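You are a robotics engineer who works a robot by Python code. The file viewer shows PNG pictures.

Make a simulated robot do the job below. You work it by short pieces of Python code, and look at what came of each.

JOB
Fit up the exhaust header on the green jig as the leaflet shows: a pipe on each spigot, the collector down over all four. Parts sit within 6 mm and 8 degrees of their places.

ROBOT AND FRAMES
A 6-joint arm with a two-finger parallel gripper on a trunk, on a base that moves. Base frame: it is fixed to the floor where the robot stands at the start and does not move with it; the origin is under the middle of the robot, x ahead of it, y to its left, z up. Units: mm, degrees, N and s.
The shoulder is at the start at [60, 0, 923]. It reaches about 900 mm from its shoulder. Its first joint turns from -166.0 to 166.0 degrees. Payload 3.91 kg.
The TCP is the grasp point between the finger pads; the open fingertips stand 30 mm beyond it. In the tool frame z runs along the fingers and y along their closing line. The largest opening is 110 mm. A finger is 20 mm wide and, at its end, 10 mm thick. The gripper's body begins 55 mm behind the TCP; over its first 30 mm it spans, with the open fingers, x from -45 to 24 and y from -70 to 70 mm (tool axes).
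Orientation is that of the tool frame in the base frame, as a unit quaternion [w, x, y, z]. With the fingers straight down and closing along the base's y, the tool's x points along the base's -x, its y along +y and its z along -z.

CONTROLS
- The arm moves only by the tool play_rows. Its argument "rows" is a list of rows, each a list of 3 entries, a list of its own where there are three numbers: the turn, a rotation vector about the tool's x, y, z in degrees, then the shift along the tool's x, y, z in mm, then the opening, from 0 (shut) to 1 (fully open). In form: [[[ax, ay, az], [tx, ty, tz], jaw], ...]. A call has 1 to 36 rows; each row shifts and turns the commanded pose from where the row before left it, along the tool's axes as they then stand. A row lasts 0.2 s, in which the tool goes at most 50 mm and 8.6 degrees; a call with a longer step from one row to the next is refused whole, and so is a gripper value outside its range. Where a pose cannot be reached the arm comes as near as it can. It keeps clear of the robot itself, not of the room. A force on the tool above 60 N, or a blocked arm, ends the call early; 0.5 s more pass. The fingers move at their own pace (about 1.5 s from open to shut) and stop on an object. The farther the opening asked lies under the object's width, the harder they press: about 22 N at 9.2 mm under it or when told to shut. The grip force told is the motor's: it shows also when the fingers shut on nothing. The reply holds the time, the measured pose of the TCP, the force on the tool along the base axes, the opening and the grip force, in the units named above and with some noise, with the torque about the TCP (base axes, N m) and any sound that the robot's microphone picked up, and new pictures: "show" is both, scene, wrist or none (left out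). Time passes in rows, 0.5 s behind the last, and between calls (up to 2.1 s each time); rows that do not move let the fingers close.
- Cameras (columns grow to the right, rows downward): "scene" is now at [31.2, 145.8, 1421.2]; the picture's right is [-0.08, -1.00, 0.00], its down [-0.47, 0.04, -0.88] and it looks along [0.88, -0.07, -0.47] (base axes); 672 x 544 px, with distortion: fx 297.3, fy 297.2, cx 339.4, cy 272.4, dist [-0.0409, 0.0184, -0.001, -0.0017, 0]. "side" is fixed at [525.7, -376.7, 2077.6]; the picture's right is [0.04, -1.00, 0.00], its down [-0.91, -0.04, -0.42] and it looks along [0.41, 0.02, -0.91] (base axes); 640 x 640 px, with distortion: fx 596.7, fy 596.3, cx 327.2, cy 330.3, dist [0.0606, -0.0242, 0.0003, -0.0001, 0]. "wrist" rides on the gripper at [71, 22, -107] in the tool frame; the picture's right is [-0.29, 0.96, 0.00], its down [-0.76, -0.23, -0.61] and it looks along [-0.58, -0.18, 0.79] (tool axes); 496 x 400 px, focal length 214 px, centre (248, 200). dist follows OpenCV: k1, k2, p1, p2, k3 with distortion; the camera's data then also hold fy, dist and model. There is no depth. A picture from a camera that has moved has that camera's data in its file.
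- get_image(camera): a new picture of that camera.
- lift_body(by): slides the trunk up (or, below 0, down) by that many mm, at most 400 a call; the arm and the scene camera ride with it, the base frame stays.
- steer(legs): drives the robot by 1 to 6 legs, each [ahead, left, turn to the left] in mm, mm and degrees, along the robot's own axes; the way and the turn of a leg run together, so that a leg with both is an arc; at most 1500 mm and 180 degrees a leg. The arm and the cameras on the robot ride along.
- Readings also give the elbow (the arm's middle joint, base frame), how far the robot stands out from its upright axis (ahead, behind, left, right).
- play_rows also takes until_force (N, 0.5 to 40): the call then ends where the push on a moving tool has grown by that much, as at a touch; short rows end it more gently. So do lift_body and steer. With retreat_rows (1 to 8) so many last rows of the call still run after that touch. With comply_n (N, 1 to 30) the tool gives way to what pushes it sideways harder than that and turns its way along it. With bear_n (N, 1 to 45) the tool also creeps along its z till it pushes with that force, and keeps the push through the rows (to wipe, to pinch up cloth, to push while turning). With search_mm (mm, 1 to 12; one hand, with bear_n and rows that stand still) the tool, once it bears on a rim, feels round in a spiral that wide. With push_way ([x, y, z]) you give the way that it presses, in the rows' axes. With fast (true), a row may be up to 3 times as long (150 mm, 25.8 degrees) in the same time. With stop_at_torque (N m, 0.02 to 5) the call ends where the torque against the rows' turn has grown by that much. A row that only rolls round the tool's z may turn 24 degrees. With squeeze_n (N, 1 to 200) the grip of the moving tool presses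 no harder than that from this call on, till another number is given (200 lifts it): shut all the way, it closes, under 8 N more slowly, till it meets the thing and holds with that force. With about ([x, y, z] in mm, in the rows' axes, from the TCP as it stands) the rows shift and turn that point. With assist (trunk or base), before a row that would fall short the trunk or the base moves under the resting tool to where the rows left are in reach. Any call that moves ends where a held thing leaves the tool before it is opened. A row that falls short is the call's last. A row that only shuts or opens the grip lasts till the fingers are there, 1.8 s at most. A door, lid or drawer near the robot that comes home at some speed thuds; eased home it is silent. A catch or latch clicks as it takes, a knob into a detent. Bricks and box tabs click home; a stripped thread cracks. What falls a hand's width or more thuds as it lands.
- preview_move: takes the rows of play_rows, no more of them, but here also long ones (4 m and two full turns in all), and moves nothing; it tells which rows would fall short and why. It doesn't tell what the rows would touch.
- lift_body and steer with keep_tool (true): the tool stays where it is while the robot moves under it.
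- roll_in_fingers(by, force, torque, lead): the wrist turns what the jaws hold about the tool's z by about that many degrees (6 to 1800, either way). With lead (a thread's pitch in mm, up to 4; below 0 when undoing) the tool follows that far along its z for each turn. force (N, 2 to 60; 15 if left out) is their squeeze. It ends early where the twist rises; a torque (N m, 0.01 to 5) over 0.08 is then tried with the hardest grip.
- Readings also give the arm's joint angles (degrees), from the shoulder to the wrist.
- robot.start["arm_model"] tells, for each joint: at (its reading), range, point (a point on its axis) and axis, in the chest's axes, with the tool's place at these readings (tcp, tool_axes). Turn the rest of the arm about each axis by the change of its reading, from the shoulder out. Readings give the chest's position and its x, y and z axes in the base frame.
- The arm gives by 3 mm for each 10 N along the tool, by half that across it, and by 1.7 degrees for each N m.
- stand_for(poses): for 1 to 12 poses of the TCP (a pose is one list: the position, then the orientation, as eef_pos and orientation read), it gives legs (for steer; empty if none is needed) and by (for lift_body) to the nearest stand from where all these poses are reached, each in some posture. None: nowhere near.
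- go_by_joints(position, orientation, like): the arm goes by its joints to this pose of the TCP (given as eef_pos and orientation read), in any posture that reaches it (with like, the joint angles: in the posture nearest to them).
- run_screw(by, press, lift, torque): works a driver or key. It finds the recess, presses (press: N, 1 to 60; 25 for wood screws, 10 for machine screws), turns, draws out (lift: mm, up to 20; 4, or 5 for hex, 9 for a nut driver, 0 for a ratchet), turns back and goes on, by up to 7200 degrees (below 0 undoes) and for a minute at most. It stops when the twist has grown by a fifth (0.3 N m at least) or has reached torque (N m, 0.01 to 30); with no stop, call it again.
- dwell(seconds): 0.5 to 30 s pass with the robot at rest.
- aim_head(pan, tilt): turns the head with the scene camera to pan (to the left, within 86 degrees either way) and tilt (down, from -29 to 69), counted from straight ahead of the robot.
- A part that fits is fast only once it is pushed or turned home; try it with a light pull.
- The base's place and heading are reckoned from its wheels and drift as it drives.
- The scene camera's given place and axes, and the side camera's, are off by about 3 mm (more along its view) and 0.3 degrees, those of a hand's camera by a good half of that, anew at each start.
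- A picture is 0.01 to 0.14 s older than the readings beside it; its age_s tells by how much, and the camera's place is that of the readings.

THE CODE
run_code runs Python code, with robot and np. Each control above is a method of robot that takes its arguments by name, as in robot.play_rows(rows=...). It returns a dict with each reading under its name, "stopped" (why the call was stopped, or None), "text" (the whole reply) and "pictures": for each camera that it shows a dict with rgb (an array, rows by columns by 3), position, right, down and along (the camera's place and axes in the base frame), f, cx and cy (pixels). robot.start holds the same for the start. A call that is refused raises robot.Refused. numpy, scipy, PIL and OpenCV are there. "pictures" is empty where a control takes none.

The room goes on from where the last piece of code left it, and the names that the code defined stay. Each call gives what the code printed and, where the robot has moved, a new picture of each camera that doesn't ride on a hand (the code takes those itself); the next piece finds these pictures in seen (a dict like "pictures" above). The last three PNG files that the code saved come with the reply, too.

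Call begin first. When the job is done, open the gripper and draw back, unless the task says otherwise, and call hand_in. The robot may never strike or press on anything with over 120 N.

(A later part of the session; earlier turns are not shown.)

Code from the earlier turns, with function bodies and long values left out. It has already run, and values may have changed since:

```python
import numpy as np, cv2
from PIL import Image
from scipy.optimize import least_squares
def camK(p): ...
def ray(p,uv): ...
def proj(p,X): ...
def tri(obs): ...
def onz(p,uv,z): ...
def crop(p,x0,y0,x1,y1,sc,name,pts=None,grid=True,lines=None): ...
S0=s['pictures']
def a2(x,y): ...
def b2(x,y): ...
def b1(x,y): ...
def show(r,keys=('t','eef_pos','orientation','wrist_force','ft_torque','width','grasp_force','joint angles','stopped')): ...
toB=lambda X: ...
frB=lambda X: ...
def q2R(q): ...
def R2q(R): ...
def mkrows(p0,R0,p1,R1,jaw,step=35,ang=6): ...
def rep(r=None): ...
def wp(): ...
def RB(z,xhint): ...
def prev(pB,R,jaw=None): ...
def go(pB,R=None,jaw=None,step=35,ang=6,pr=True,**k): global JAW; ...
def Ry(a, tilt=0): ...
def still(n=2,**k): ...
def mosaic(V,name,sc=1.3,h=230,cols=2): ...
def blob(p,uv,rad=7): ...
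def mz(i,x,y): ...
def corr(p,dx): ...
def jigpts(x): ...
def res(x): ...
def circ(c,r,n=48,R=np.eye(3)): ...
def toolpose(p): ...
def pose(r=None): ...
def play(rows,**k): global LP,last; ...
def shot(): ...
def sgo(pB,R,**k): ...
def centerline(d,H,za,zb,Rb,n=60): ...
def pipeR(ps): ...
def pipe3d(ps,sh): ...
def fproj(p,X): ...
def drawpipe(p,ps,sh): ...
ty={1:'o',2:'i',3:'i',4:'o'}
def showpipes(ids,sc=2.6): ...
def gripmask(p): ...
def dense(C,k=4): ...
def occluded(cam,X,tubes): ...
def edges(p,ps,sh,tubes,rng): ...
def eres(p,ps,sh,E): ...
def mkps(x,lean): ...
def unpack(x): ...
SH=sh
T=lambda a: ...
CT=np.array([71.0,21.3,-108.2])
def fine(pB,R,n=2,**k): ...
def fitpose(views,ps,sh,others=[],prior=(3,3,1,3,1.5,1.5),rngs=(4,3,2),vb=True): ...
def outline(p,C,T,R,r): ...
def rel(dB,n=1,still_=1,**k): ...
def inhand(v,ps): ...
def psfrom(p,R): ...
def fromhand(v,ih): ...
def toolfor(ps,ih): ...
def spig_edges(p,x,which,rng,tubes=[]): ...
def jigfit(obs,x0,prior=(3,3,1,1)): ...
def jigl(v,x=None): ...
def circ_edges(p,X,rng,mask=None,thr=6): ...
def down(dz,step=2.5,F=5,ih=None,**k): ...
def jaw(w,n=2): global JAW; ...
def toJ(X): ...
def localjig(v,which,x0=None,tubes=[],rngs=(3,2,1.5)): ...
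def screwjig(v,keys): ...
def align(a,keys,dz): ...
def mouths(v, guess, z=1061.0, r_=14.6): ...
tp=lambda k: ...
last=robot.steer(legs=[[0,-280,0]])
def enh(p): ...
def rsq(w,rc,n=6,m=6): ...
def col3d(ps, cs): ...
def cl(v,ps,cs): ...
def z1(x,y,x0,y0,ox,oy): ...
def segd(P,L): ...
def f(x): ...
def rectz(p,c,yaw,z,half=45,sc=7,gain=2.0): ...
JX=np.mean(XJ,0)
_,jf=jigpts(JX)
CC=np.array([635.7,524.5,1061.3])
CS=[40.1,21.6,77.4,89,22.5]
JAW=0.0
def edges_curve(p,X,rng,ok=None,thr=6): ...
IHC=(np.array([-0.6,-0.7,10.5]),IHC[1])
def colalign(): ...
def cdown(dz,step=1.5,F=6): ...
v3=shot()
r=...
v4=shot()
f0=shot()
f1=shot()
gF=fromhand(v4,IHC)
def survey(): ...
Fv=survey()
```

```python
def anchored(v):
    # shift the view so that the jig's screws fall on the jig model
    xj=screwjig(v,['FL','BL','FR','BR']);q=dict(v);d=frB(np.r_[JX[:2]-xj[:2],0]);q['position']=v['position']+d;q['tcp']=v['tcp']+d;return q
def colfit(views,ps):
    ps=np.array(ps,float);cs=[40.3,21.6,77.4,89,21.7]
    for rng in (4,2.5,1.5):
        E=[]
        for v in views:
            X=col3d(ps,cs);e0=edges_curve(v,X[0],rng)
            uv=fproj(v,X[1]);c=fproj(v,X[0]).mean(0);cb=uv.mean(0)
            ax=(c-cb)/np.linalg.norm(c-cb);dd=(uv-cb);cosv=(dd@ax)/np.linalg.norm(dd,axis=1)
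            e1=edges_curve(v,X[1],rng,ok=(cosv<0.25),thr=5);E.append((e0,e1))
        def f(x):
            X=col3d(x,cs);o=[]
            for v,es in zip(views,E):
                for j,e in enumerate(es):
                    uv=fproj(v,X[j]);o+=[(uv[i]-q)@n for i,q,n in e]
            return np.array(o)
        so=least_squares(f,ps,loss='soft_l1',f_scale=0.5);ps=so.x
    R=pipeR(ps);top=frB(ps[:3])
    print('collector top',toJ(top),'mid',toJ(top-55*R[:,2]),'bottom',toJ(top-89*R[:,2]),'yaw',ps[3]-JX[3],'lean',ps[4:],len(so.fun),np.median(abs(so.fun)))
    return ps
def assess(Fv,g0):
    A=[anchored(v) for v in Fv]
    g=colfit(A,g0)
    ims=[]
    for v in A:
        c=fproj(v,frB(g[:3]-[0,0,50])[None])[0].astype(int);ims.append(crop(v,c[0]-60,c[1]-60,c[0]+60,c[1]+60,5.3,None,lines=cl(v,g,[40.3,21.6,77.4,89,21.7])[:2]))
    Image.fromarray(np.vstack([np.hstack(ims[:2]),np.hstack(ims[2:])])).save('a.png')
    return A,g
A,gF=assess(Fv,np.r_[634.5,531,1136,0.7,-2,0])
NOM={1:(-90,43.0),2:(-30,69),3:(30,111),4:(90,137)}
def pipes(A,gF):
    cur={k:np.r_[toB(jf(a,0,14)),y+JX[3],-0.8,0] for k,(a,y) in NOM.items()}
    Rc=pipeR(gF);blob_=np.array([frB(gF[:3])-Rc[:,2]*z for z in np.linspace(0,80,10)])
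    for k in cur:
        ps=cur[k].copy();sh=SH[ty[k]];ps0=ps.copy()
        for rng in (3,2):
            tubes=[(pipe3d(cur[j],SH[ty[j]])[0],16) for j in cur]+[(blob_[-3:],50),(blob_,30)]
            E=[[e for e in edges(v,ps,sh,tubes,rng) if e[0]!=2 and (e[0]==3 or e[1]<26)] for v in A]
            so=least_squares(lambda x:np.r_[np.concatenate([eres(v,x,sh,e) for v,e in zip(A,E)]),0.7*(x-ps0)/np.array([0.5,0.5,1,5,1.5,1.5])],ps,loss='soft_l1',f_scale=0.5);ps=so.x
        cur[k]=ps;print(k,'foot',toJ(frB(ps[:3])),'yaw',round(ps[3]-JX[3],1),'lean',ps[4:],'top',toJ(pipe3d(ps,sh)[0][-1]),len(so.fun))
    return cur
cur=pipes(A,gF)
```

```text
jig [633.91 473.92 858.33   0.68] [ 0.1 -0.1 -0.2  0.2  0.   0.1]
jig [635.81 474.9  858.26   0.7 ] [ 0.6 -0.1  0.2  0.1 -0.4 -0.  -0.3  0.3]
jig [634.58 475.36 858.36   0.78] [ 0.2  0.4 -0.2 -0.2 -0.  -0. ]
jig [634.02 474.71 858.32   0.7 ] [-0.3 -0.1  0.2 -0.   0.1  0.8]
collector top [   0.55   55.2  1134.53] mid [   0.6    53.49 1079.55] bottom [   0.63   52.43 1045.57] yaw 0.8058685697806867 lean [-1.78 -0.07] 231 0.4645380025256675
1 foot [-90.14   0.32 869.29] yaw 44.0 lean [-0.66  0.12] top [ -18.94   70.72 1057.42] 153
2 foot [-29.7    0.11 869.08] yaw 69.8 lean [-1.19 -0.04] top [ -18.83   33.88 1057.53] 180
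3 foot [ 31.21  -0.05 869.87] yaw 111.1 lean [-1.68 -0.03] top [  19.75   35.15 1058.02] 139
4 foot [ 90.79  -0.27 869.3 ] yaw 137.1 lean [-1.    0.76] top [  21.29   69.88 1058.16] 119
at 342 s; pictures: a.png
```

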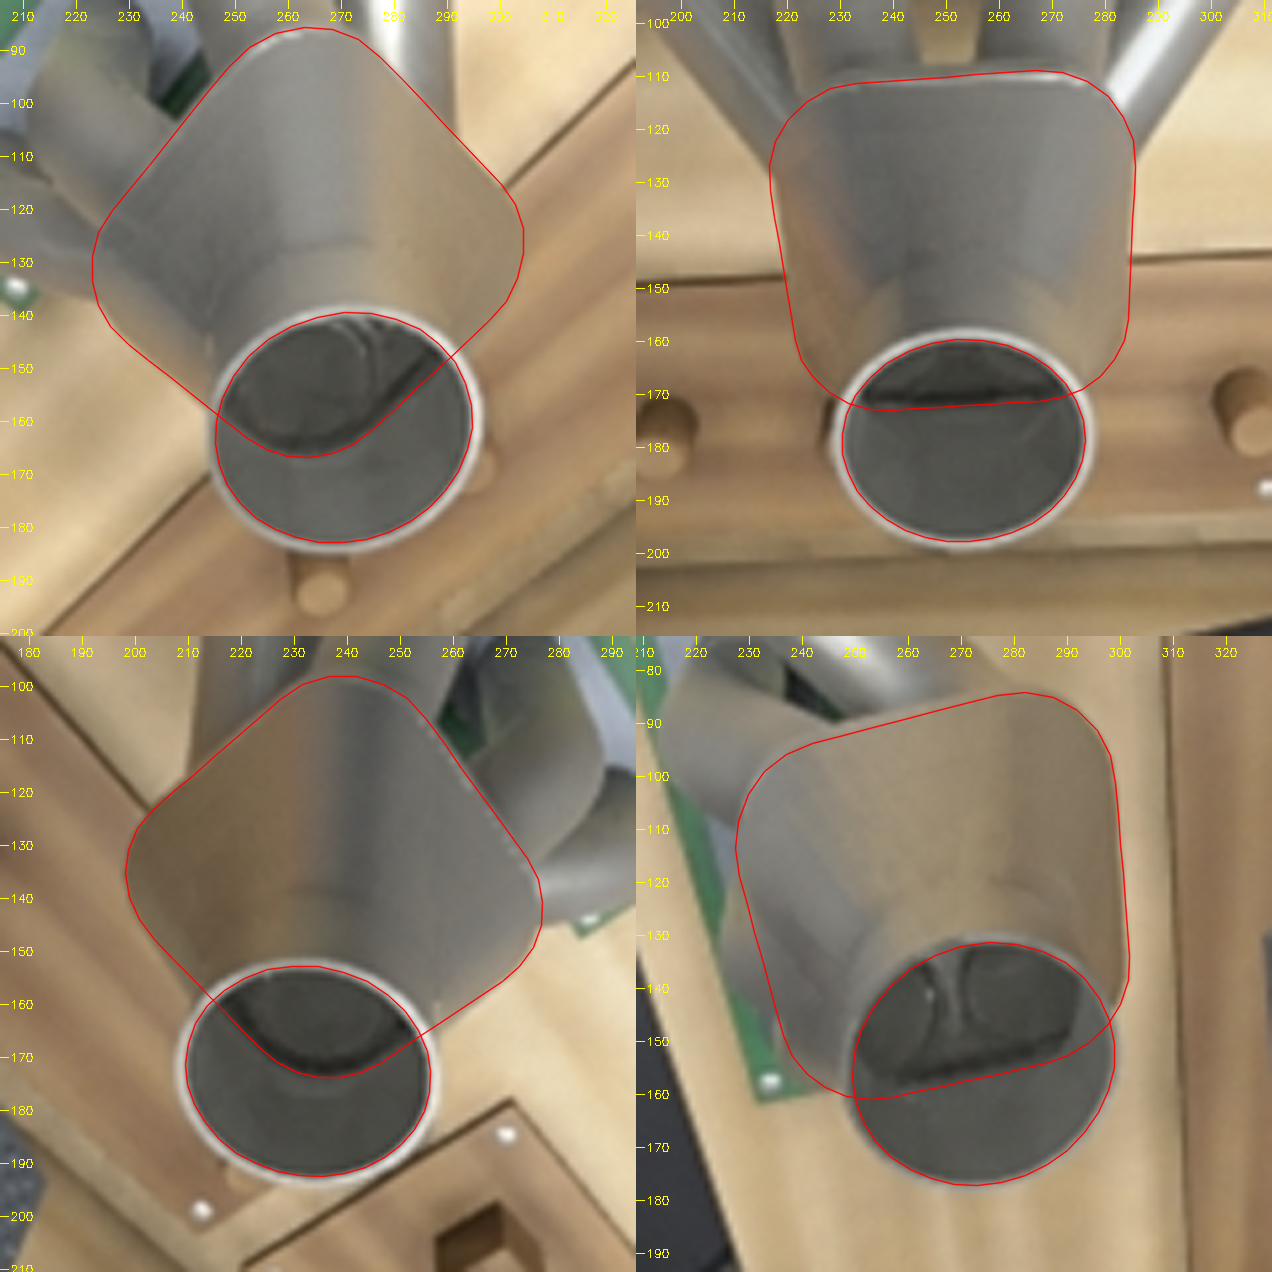

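```python
Rn=Ry(-90+JX[3])
sgo([635.5,530,1200],Rn,jaw=0.68)
v=shot();M=mouths(v,{0:frB(gF[:3])},z=1134.5,r_=21.7);c=toB(M[0]);print(c)
go(np.r_[c[0],c[1]-0.3,1145],Rn,step=8,until_force=4)
assert not last['stopped']
v=shot();M=mouths(v,{0:frB(gF[:3])},z=1134.5,r_=21.7);tt=v['R'].T@(M[0]-v['tcp']);print('top in tool',tt)
d=np.array([tt[0]+0.5,tt[1]+0.7,0])
if np.linalg.norm(d)>0.8: play([[[0,0,0],d.tolist(),JAW],[[0,0,0],[0,0,0],JAW]])
JAW=0.0;still(1);still(4);rep();print(toB(last['mean force']))
v=shot()
crop(v,150,20,350,230,5,'a.png');
```

```text
t 343.0 B [ 635.99  532.03 1201.17] z [-0. -0. -1.] y [-0.01  1.   -0.  ] F [ 0.48  0.14 -0.2 ] T [0.   0.04 0.01] w 74.8 0.0 q [-44.8, 41.1, 0.0, 37.1, 0.1, 101.7, 134.6] stop None
0 [  -0.56   54.6  1134.5 ] 31
[ 634.81  529.88 1134.5 ]
t 346.1 B [ 636.79  528.01 1143.52] z [-0. -0. -1.] y [-0.01  1.   -0.  ] F [ 0.12 -0.84  0.4 ] T [ 0.01 -0.02  0.05] w 74.8 0.0 q [-45.1, 40.4, 0.0, 47.8, 0.1, 91.7, 134.8] stop None
0 [  -0.06   54.39 1134.5 ] 26
top in tool [1.25 1.78 9.22]
t 349.4 B [ 634.75  530.13 1143.59] z [ 0. -0. -1.] y [-0.01  1.   -0.  ] F [-0.74 -2.96 -0.3 ] T [-0.28 -0.02 -0.01] w 45.9 22.2 q [-45.1, 41.1, 0.0, 46.6, 0.0, 92.3, 134.7] stop None
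[-0.18 -2.    0.2 ]
at 350 s; pictures: scene, side, a.png
```

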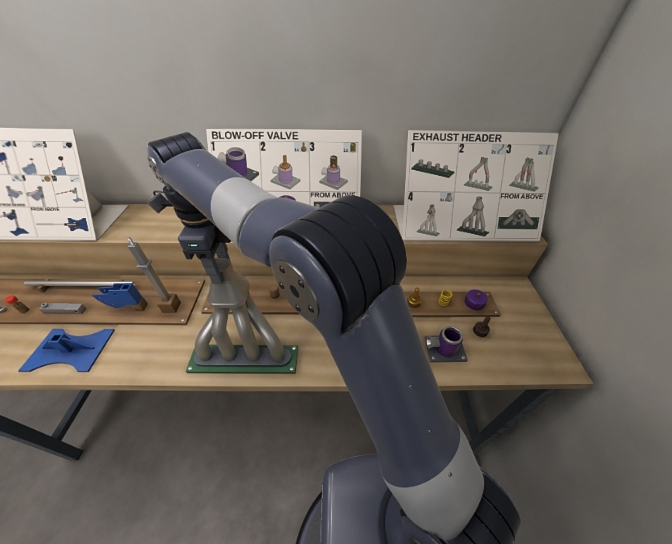

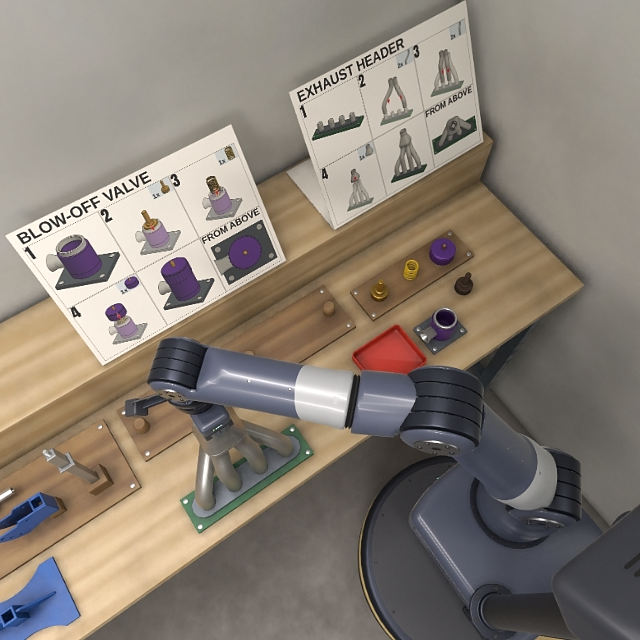

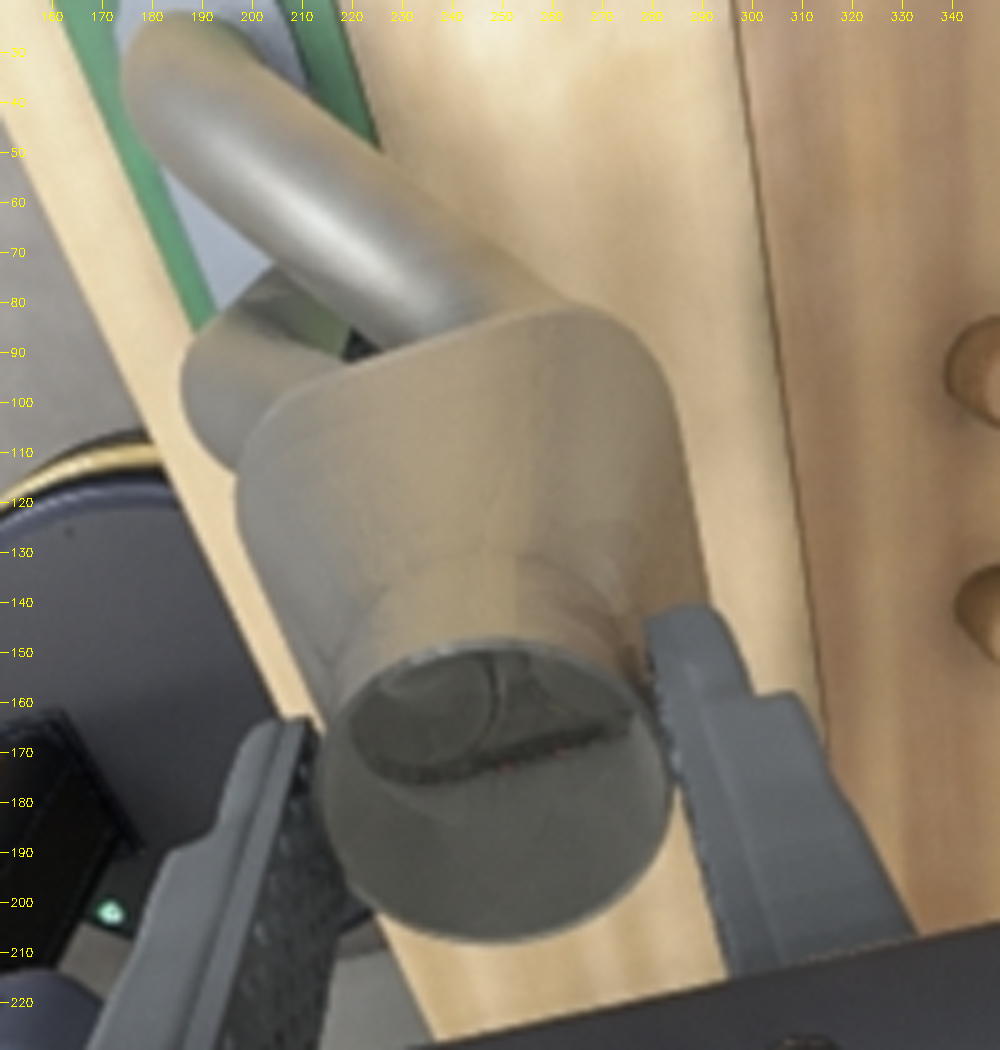

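```python
def st(d):
    rel(d,n=3,still_=4,until_force=6);print(d,'pos',toJ(pose()[0]),'F',toB(last.get('mean force',last['wrist_force'])),'T',toB(last['ft_torque']),last['stopped'])
for d in ([0,-3,1.5],[0,-2.5,1.5],[0,-2,1],[0,-1.5,0.5]):
    st(d)
    if last['stopped'] or abs(toB(last.get('mean force',last['wrist_force']))[1])>3.5: break
v=shot()
crop(v,150,20,350,230,5,'a.png');
```

```text
[0, -3, 1.5] pos [  -1.84   53.66 1144.91] F [ 0.22 -0.07 -0.42] T [-0.08  0.05 -0.01] None
[0, -2.5, 1.5] pos [  -1.44   51.56 1144.94] F [-0.15  0.71 -2.41] T [ 0.04 -0.01 -0.01] None
[0, -2, 1] pos [  -1.49   49.37 1146.91] F [-0.33  0.88 -2.83] T [ 0.1  -0.    0.03] None
[0, -1.5, 0.5] pos [  -2.35   48.08 1147.92] F [ 0.31  1.37 -3.31] T [ 0.18  0.   -0.02] None
at 357 s; pictures: scene, side, a.png
```

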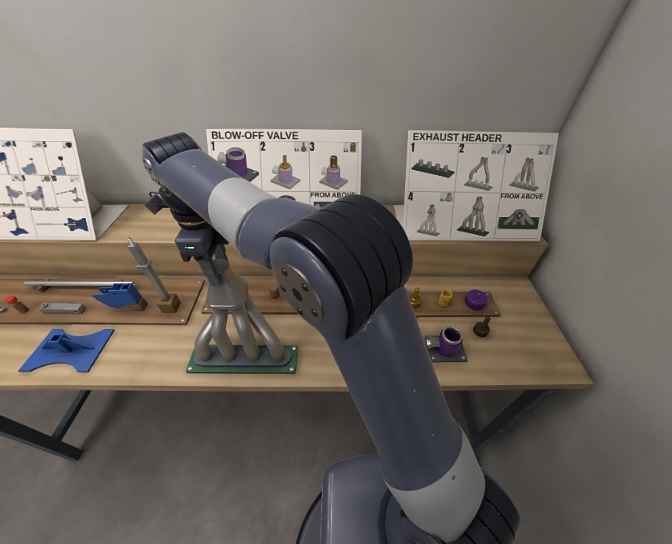

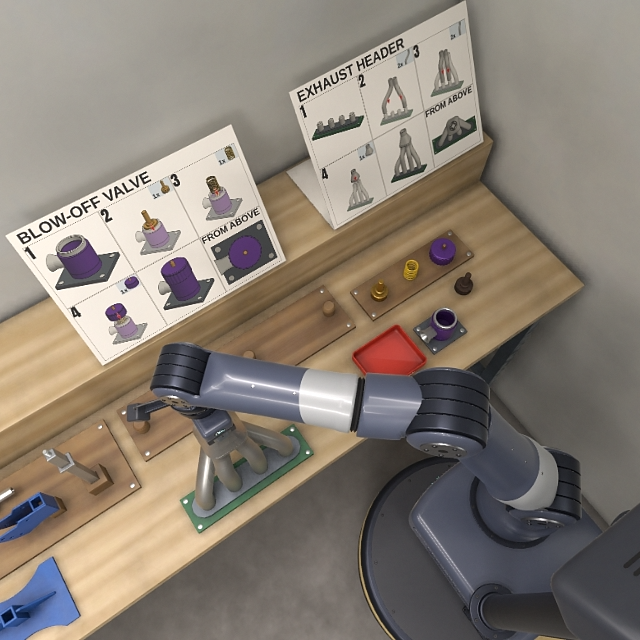

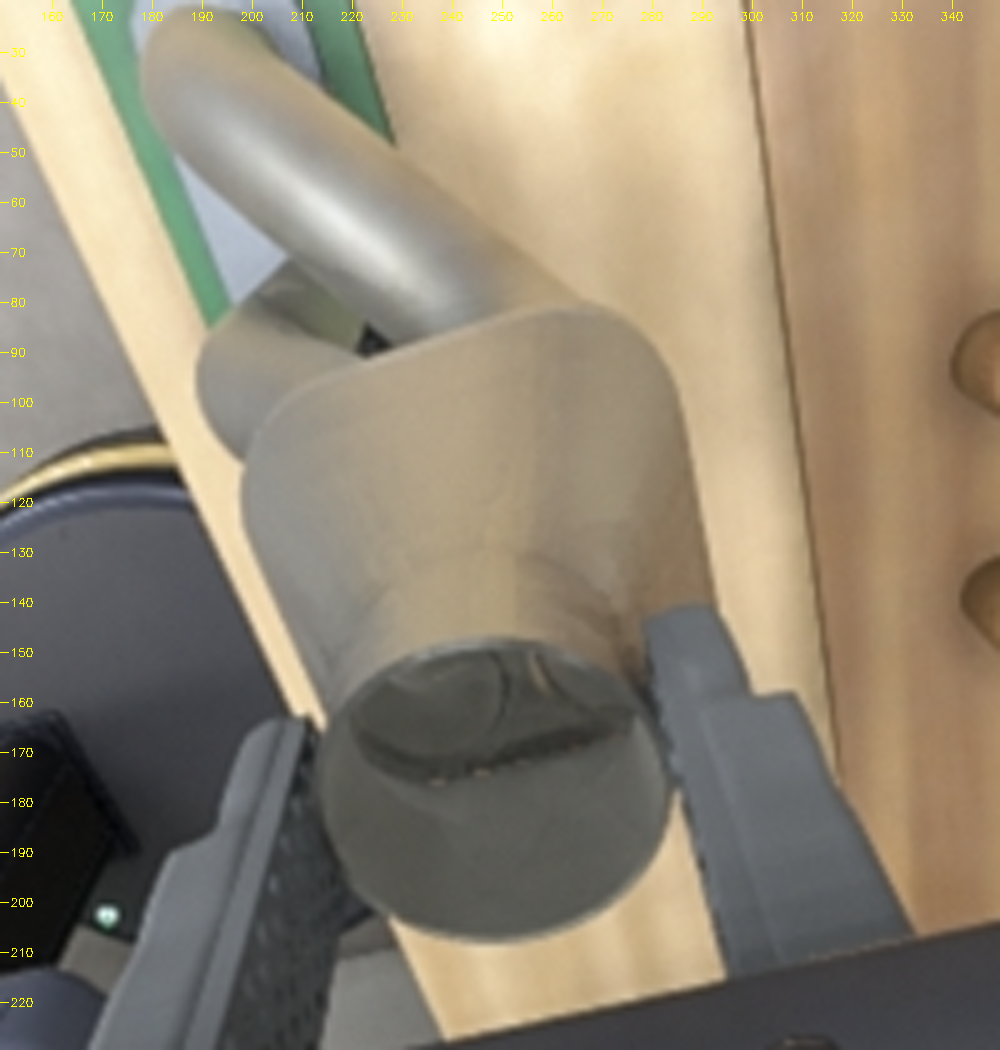

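```python
st([0,-1.5,0]);st([0,-1.5,0])
st([0,2,0]);st([0,1.5,-1.5])
for i in range(5):
    if toB(last.get('mean force',last['wrist_force']))[2]>-0.8: break
    st([0,0,-1])
v=shot()
crop(v,150,20,350,230,5,'a.png');
```

```text
[0, -1.5, 0] pos [  -1.05   46.48 1148.83] F [-0.14  2.73 -3.37] T [ 0.25 -0.    0.03] None
[0, -1.5, 0] pos [  -1.54   45.17 1147.69] F [ 0.11  3.72 -1.8 ] T [ 0.33 -0.03  0.01] None
[0, 2, 0] pos [  -2.87   46.31 1148.29] F [ 0.37  1.6  -3.05] T [ 0.16 -0.02  0.  ] None
[0, 1.5, -1.5] pos [  -1.65   45.89 1148.11] F [ 0.66  1.23 -1.98] T [ 0.18 -0.04  0.  ] None
[0, 0, -1] pos [  -1.91   47.32 1147.29] F [ 0.53  1.41 -2.47] T [ 0.14 -0.05 -0.01] None
[0, 0, -1] pos [  -2.67   47.34 1145.03] F [ 0.51  1.95 -2.15] T [ 0.19 -0.03 -0.03] None
[0, 0, -1] pos [  -1.81   47.64 1146.29] F [1.16 2.34 1.91] T [ 0.07 -0.03  0.04] None
at 369 s; pictures: scene, side, a.png
```

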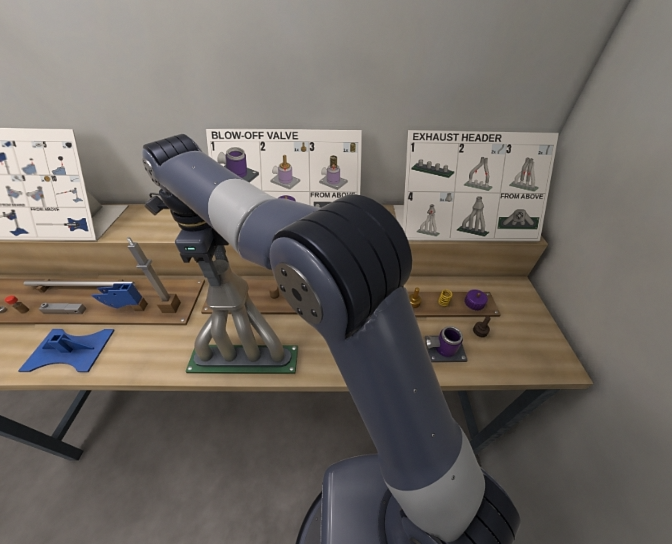

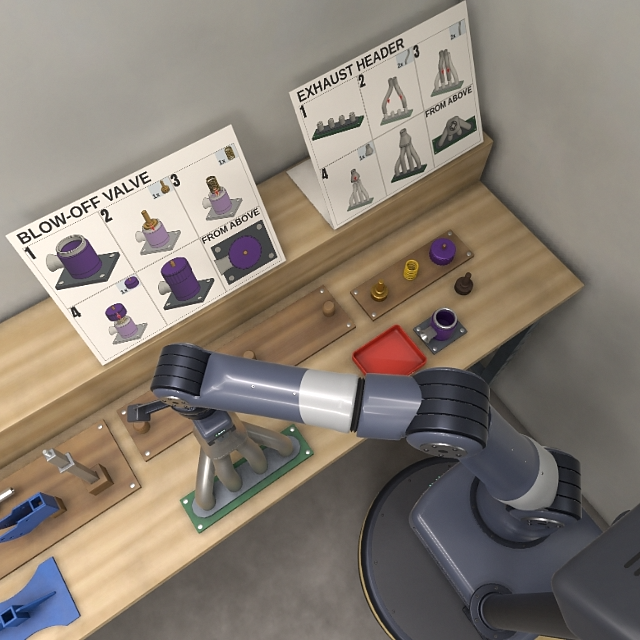

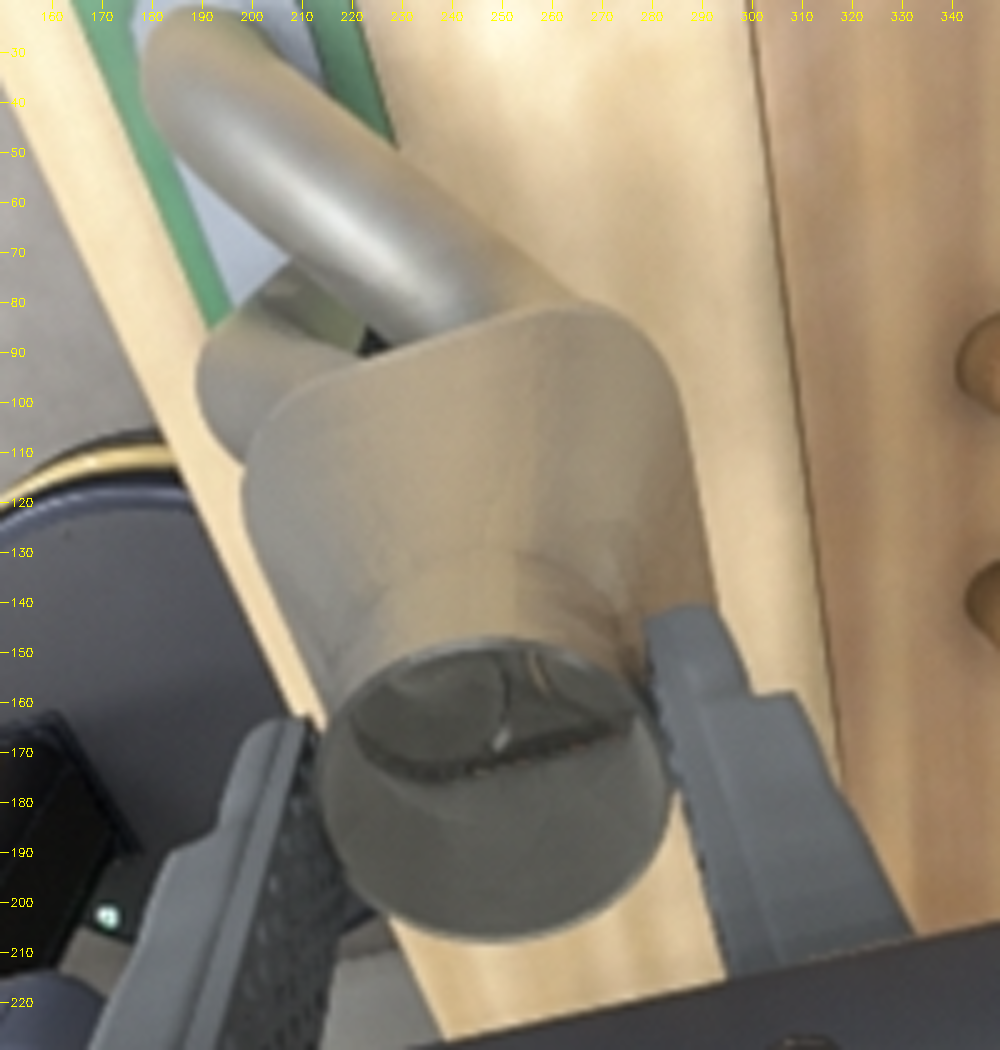

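```python
jaw(42,1);jaw(49.5,2)
rel([0,4,0],n=10,still_=2);rep()
jaw(56);jaw(80)
rel([0,0,55],n=6,until_force=5);jaw(110)
def survey():
    out=[]
    for pB,a,t in [([620,510,1200],-85,0),([636,505,1200],-30,0),([636,495,1200],15,0),([650,500,1200],70,0)]:
        sgo(pB,Ry(a,t),step=20);out.append(shot())
    return out
Fv2=survey()
A,gF2=assess(Fv2,gF-[0,1.5,0,0,0,0]);cur=pipes(A,gF2)
```

```text
t 369.4 B [ 635.03  522.6  1145.61] z [ 0.  0. -1.] y [-0.01  1.    0.  ] F [1.27 2.17 1.6 ] T [ 0.1  -0.02  0.01] w 45.9 8.7 q [-45.9, 40.0, 0.0, 48.2, -0.3, 91.7, 135.5] stop None
t 370.7 B [ 632.89  522.05 1145.17] z [-0.  0. -1.] y [-0.01  1.    0.  ] F [ 0.26  0.68 -0.1 ] T [ 0.   -0.01 -0.01] w 50.1 0.3 q [-45.9, 39.9, 0.0, 48.5, -0.1, 91.4, 135.5] stop None
t 373.2 B [ 634.02  526.54 1144.26] z [-0.    0.01 -1.  ] y [-0.01  1.    0.01] F [ 0.38 -0.66  0.7 ] T [0.04 0.03 0.  ] w 49.9 0.0 q [-45.4, 40.3, 0.0, 47.8, -0.1, 91.7, 135.1] stop None
t 374.3 B [ 633.86  526.29 1144.45] z [ 0.    0.01 -1.  ] y [-0.01  1.    0.01] F [0.4 0.2 0. ] T [-0.02  0.02  0.01] w 55.9 0.1 q [-45.4, 40.4, 0.0, 47.7, -0.1, 91.8, 135.1] stop None
t 375.6 B [ 634.16  526.   1146.01] z [ 0.  0. -1.] y [-0.01  1.    0.  ] F [0.44 0.42 0.7 ] T [-0.01  0.02 -0.02] w 79.8 0.0 q [-45.5, 40.4, 0.0, 47.6, -0.2, 91.9, 135.1] stop None
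t 379.5 B [ 633.72  526.99 1201.5 ] z [ 0.  0. -1.] y [-0.01  1.    0.  ] F [-0.48  0.36 -0.2 ] T [ 0.01  0.01 -0.01] w 110.0 0.0 q [-45.5, 40.9, 0.0, 37.2, -0.2, 101.9, 135.2] stop None
t 380.4 B [ 621.43  507.9  1200.35] z [-0.  0. -1.] y [-0.09  1.    0.  ] F [ 0.38 -0.66  0.  ] T [ 0.02 -0.02  0.02] w 110.0 0.1 q [-47.6, 40.0, 0.0, 38.9, 0.1, 100.7, 132.8] stop None
t 383.3 B [ 636.36  504.45 1199.33] z [ 0.01 -0.   -1.  ] y [-0.87  0.5  -0.01] F [ 0.88 -0.17  0.7 ] T [ 0.   -0.03  0.  ] w 110.0 0.0 q [-47.0, 37.7, 0.0, 42.8, -0.1, 99.8, 77.2] stop None
t 385.7 B [ 635.31  497.89 1201.36] z [-0.01  0.   -1.  ] y [-0.96 -0.27  0.01] F [-0.3 -0.4 -0.1] T [-0.03 -0.    0.  ] w 110.0 0.0 q [-47.5, 36.3, 0.0, 44.9, 0.3, 98.4, 32.3] stop None
t 388.6 B [ 649.6   499.21 1197.65] z [ 0.    0.01 -1.  ] y [-0.34 -0.94 -0.01] F [-0.2 -0.1  0.1] T [-0.01 -0.01 -0.03] w 110.0 0.1 q [-46.6, 34.6, 0.0, 47.9, -0.5, 97.3, -23.2] stop None
jig [634.24 475.49 858.33   0.72] [-0.   0.   0.  -0.2  0.   0.8]
jig [635.78 473.64 858.32   0.77] [ 0.3 -0.1 -0.3  0.2 -0.1  0. ]
jig [635.19 476.61 858.33   0.75] [ 0.2 -0.   0.1  0.1 -0.2 -0.1 -0.   0.2]
jig [634.29 477.08 858.35   0.67] [ 0.6  0.5 -0.1 -0.6 -0.2  0. ]
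collector top [   0.35   53.41 1134.46] mid [   0.29   51.76 1079.49] bottom [   0.25   50.74 1045.5 ] yaw 0.6023913096061666 lean [-1.72  0.05] 234 0.4447840822585065
1 foot [-90.17   0.27 869.8 ] yaw 43.3 lean [-0.68 -0.17] top [ -19.12   69.89 1058.28] 151
2 foot [-29.81   0.19 869.87] yaw 70.2 lean [-1.01 -0.09] top [ -19.29   33.43 1058.43] 178
3 foot [ 30.96   0.05 868.94] yaw 109.9 lean [-1.39  0.07] top [  20.42   34.52 1057.28] 136
4 foot [ 90.82  -0.3  871.21] yaw 137.2 lean [-1.04  0.45] top [  20.27   69.94 1059.65] 118
at 389 s; pictures: scene, side, a.png
```

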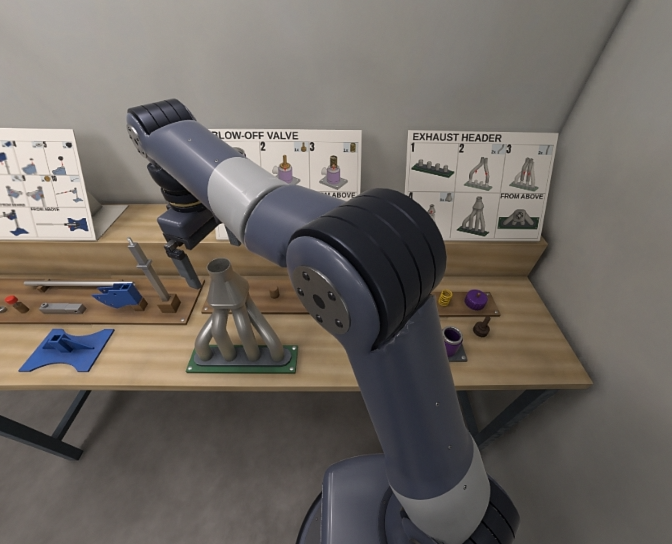

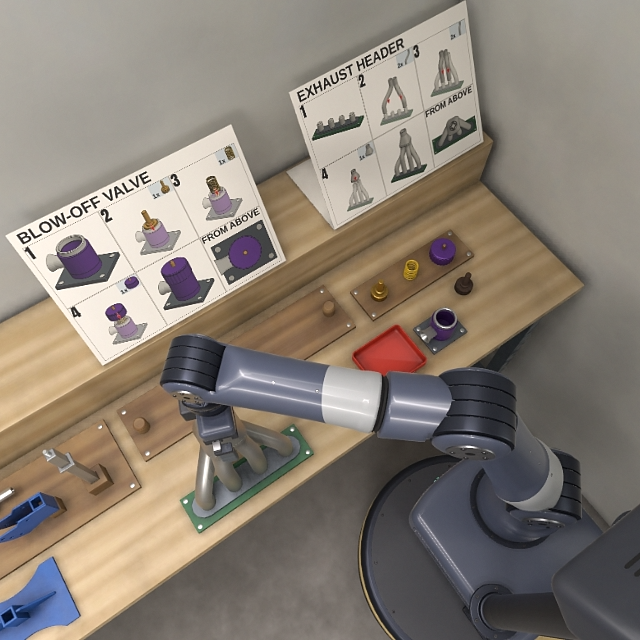

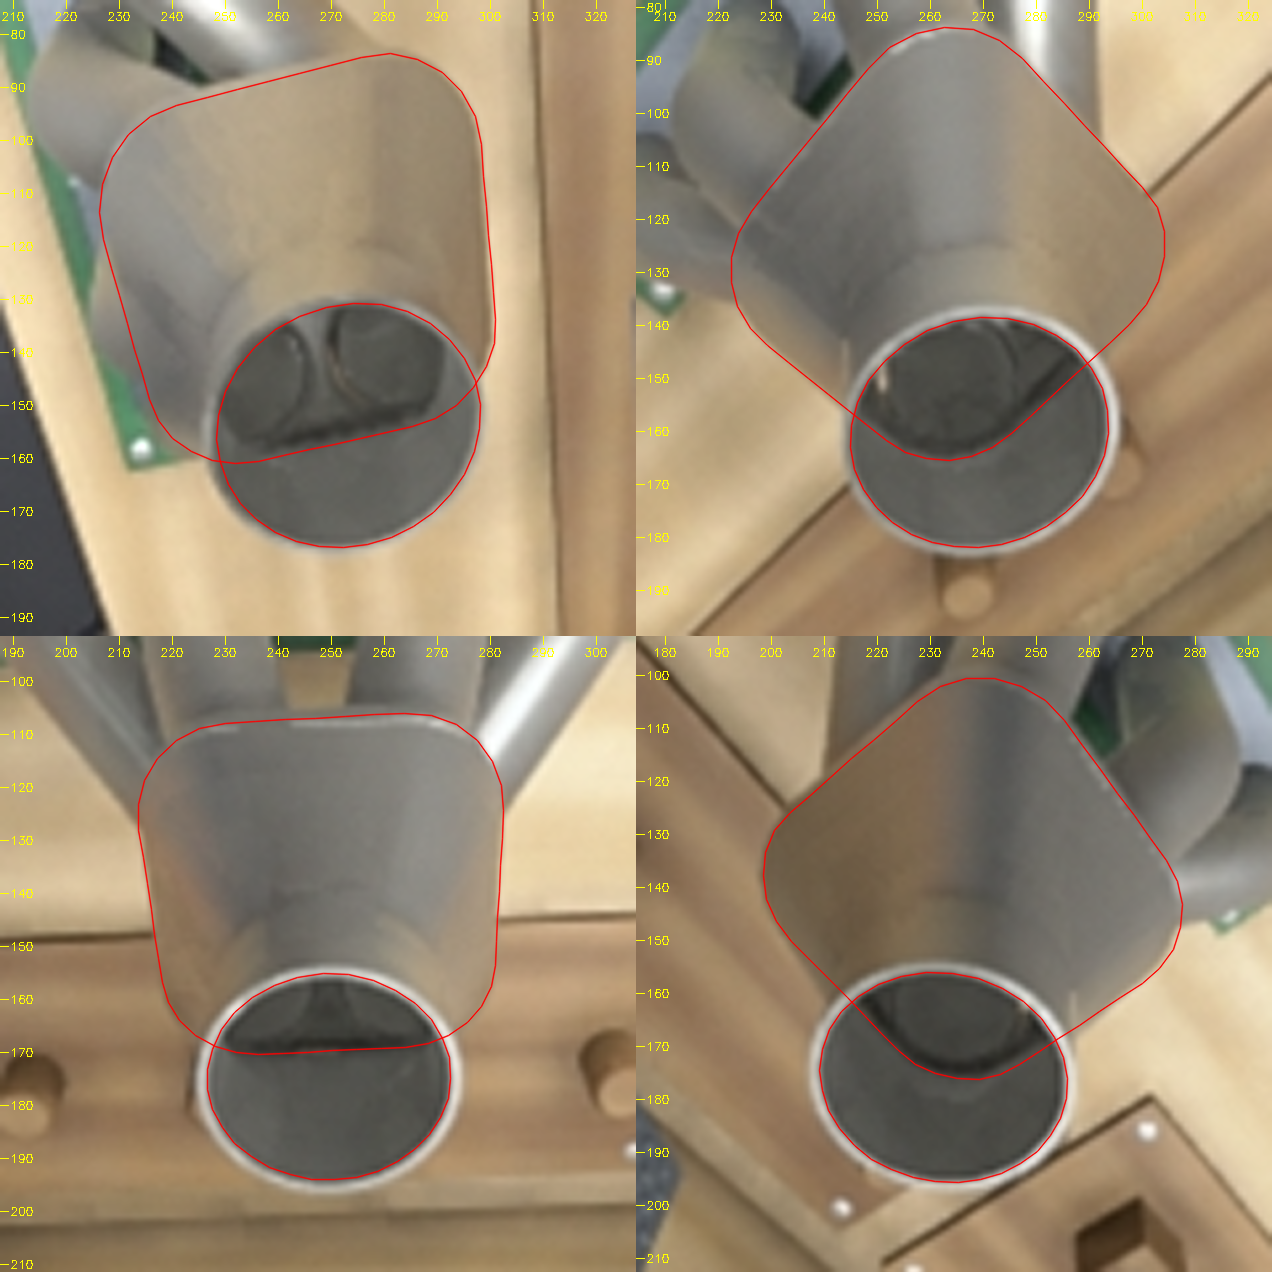

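```python
sgo([680,510,1215],Ry(0),step=20)
R=Ry(-70,-8);cam=np.array([635.7,530,1300]);pB=cam-toB(R@CT);print(pB)
sgo(pB,R,step=20)
t1=shot()
o=rectz(t1,[635.7,526.5],JX[3],1058,half=50,sc=9,gain=1.8);Image.fromarray(o).save('a.png')
sgo([800,470,1240],Ry(-20))
sgo([1120,420,1240],Ry(0))
robot.dwell(seconds=3)
sA=robot.get_image(camera='scene')['pictures']['scene'];sB=robot.get_image(camera='side')['pictures']['side']
crop(sA,170,240,320,390,7,'b.png',grid=False)
d=np.abs(sB['rgb'].astype(int)-S0['side']['rgb'].astype(int)).max(2)
Image.fromarray(np.hstack([S0['side']['rgb'],np.dstack([np.clip(d*4,0,255).astype(np.uint8)]*3)])).save('c.png')
```

```text
t 391.9 B [ 681.38  508.61 1215.13] z [-0.   -0.01 -1.  ] y [-1.  0.  0.] F [ 0.28  0.54 -1.  ] T [ 0.04 -0.    0.  ] w 110.0 0.0 q [-42.9, 32.4, 0.0, 48.2, 0.3, 99.6, 43.2] stop None
[ 694.9   528.88 1182.97]
t 394.8 B [ 692.35  529.67 1183.01] z [-0.13 -0.05 -0.99] y [-0.35  0.94  0.  ] F [-0.18 -0.74  0.8 ] T [-0.01  0.01  0.04] w 110.0 0.0 q [-37.4, 31.7, 0.0, 55.2, 7.6, 90.6, 107.6] stop None
t 397.7 B [ 801.89  469.62 1237.91] z [-0.  0. -1.] y [-0.94  0.34  0.  ] F [-0.45 -0.92  0.  ] T [0.01 0.   0.  ] w 110.0 0.0 q [-34.4, 14.2, 0.0, 68.9, 0.2, 96.8, 54.5] stop None
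t 400.8 B [1118.45  416.75 1240.77] z [-0. -0. -1.] y [-1.    0.01  0.  ] F [-0.82 -0.26 -0.3 ] T [ 0.02 -0.01  0.03] w 110.0 0.0 q [18.3, -2.7, 0.0, 85.7, 0.2, 96.9, -17.5] stop None
at 404 s; pictures: scene, side, a.png, b.png, c.png
```

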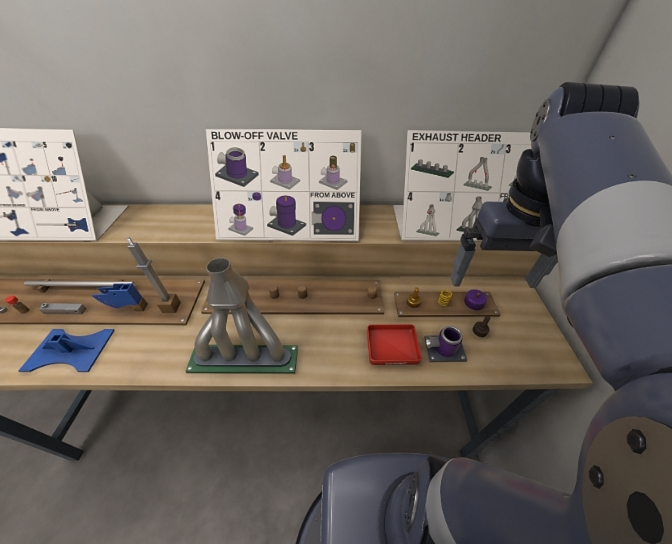

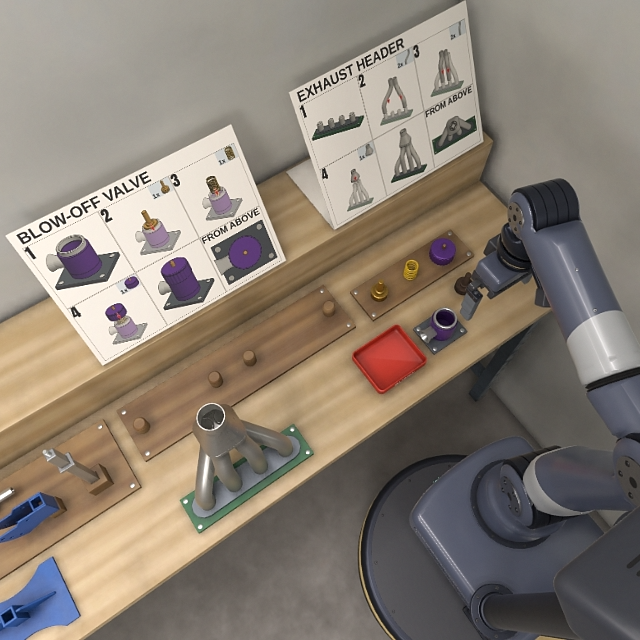

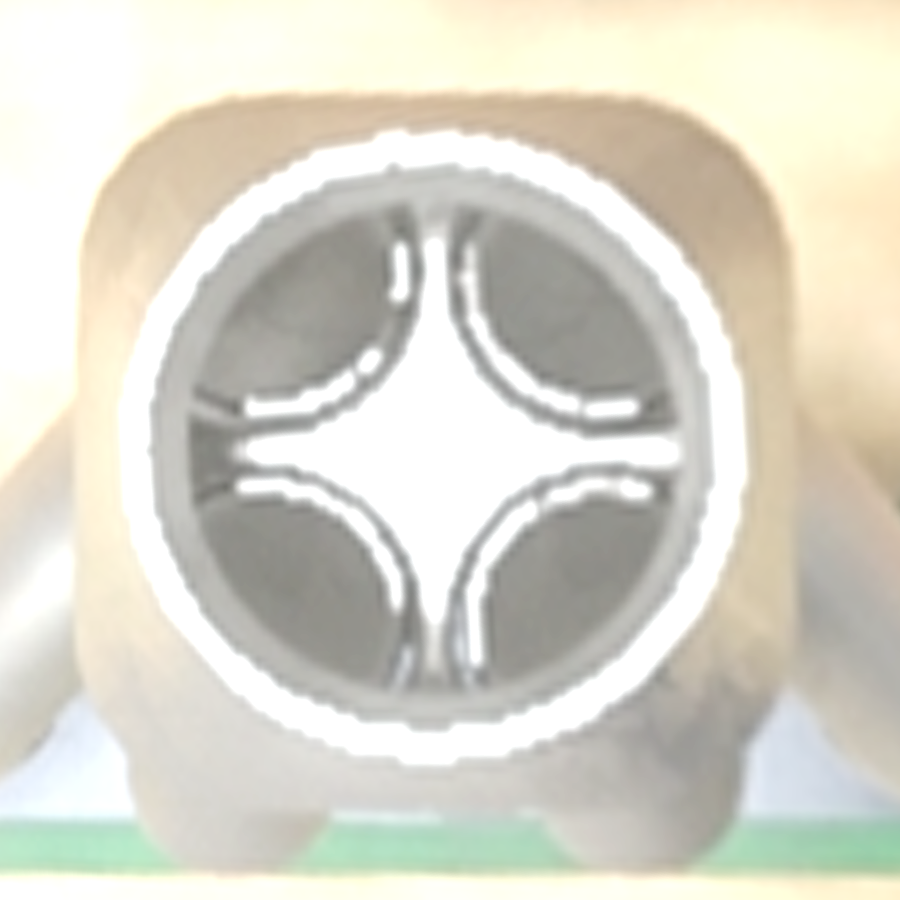

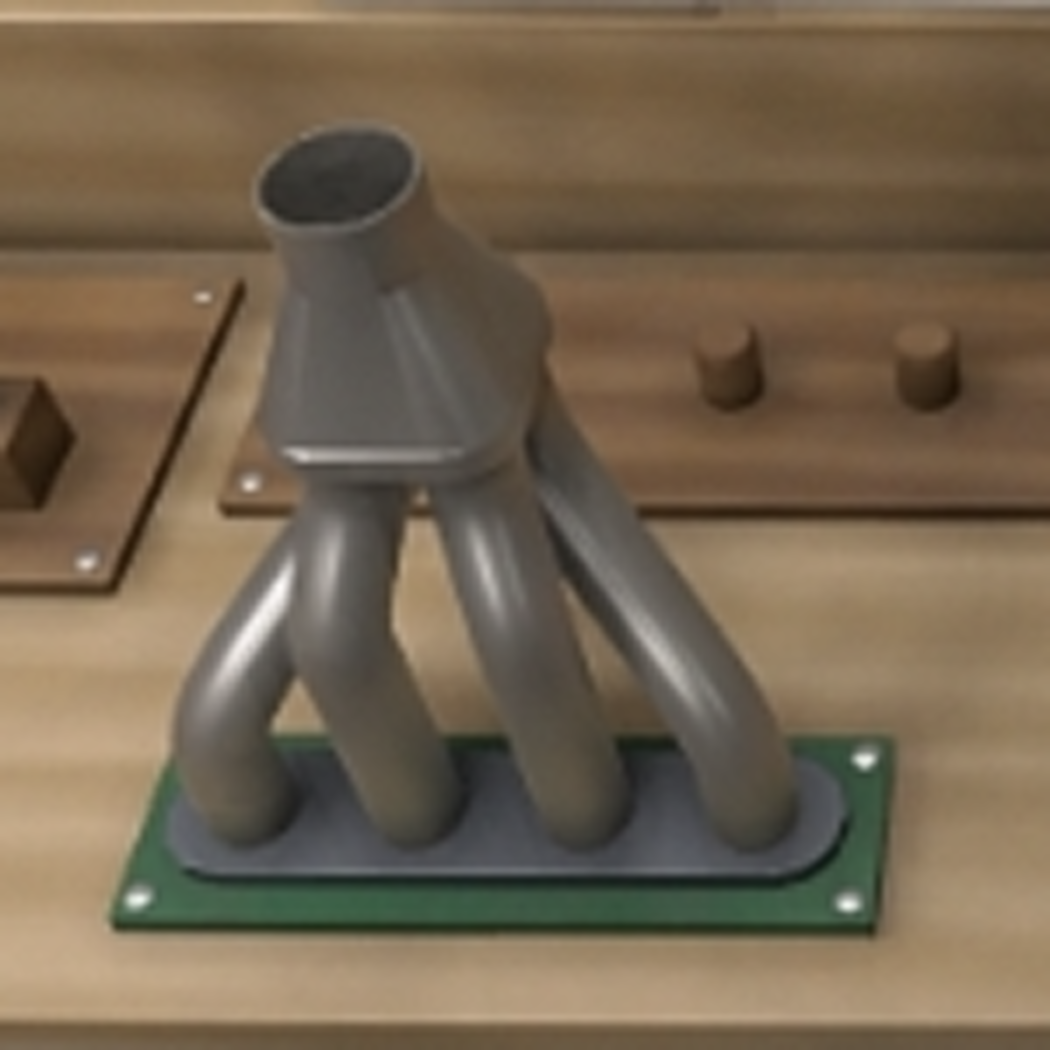

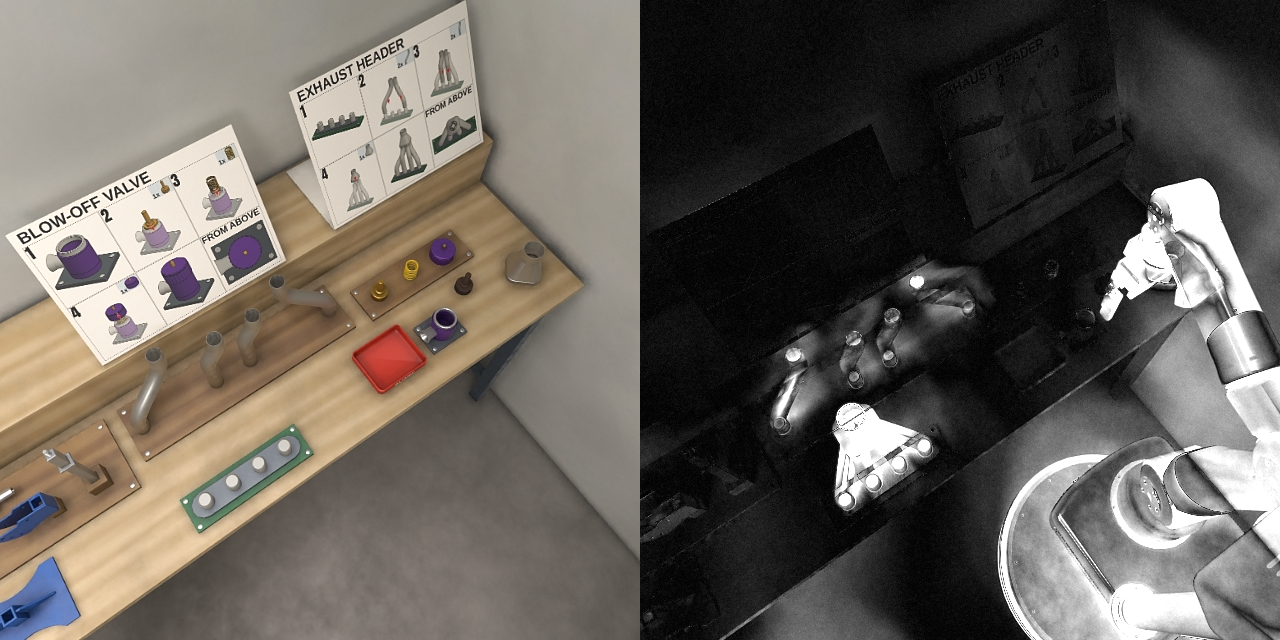

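Request:
hand_in()

```text
Handed in.
```

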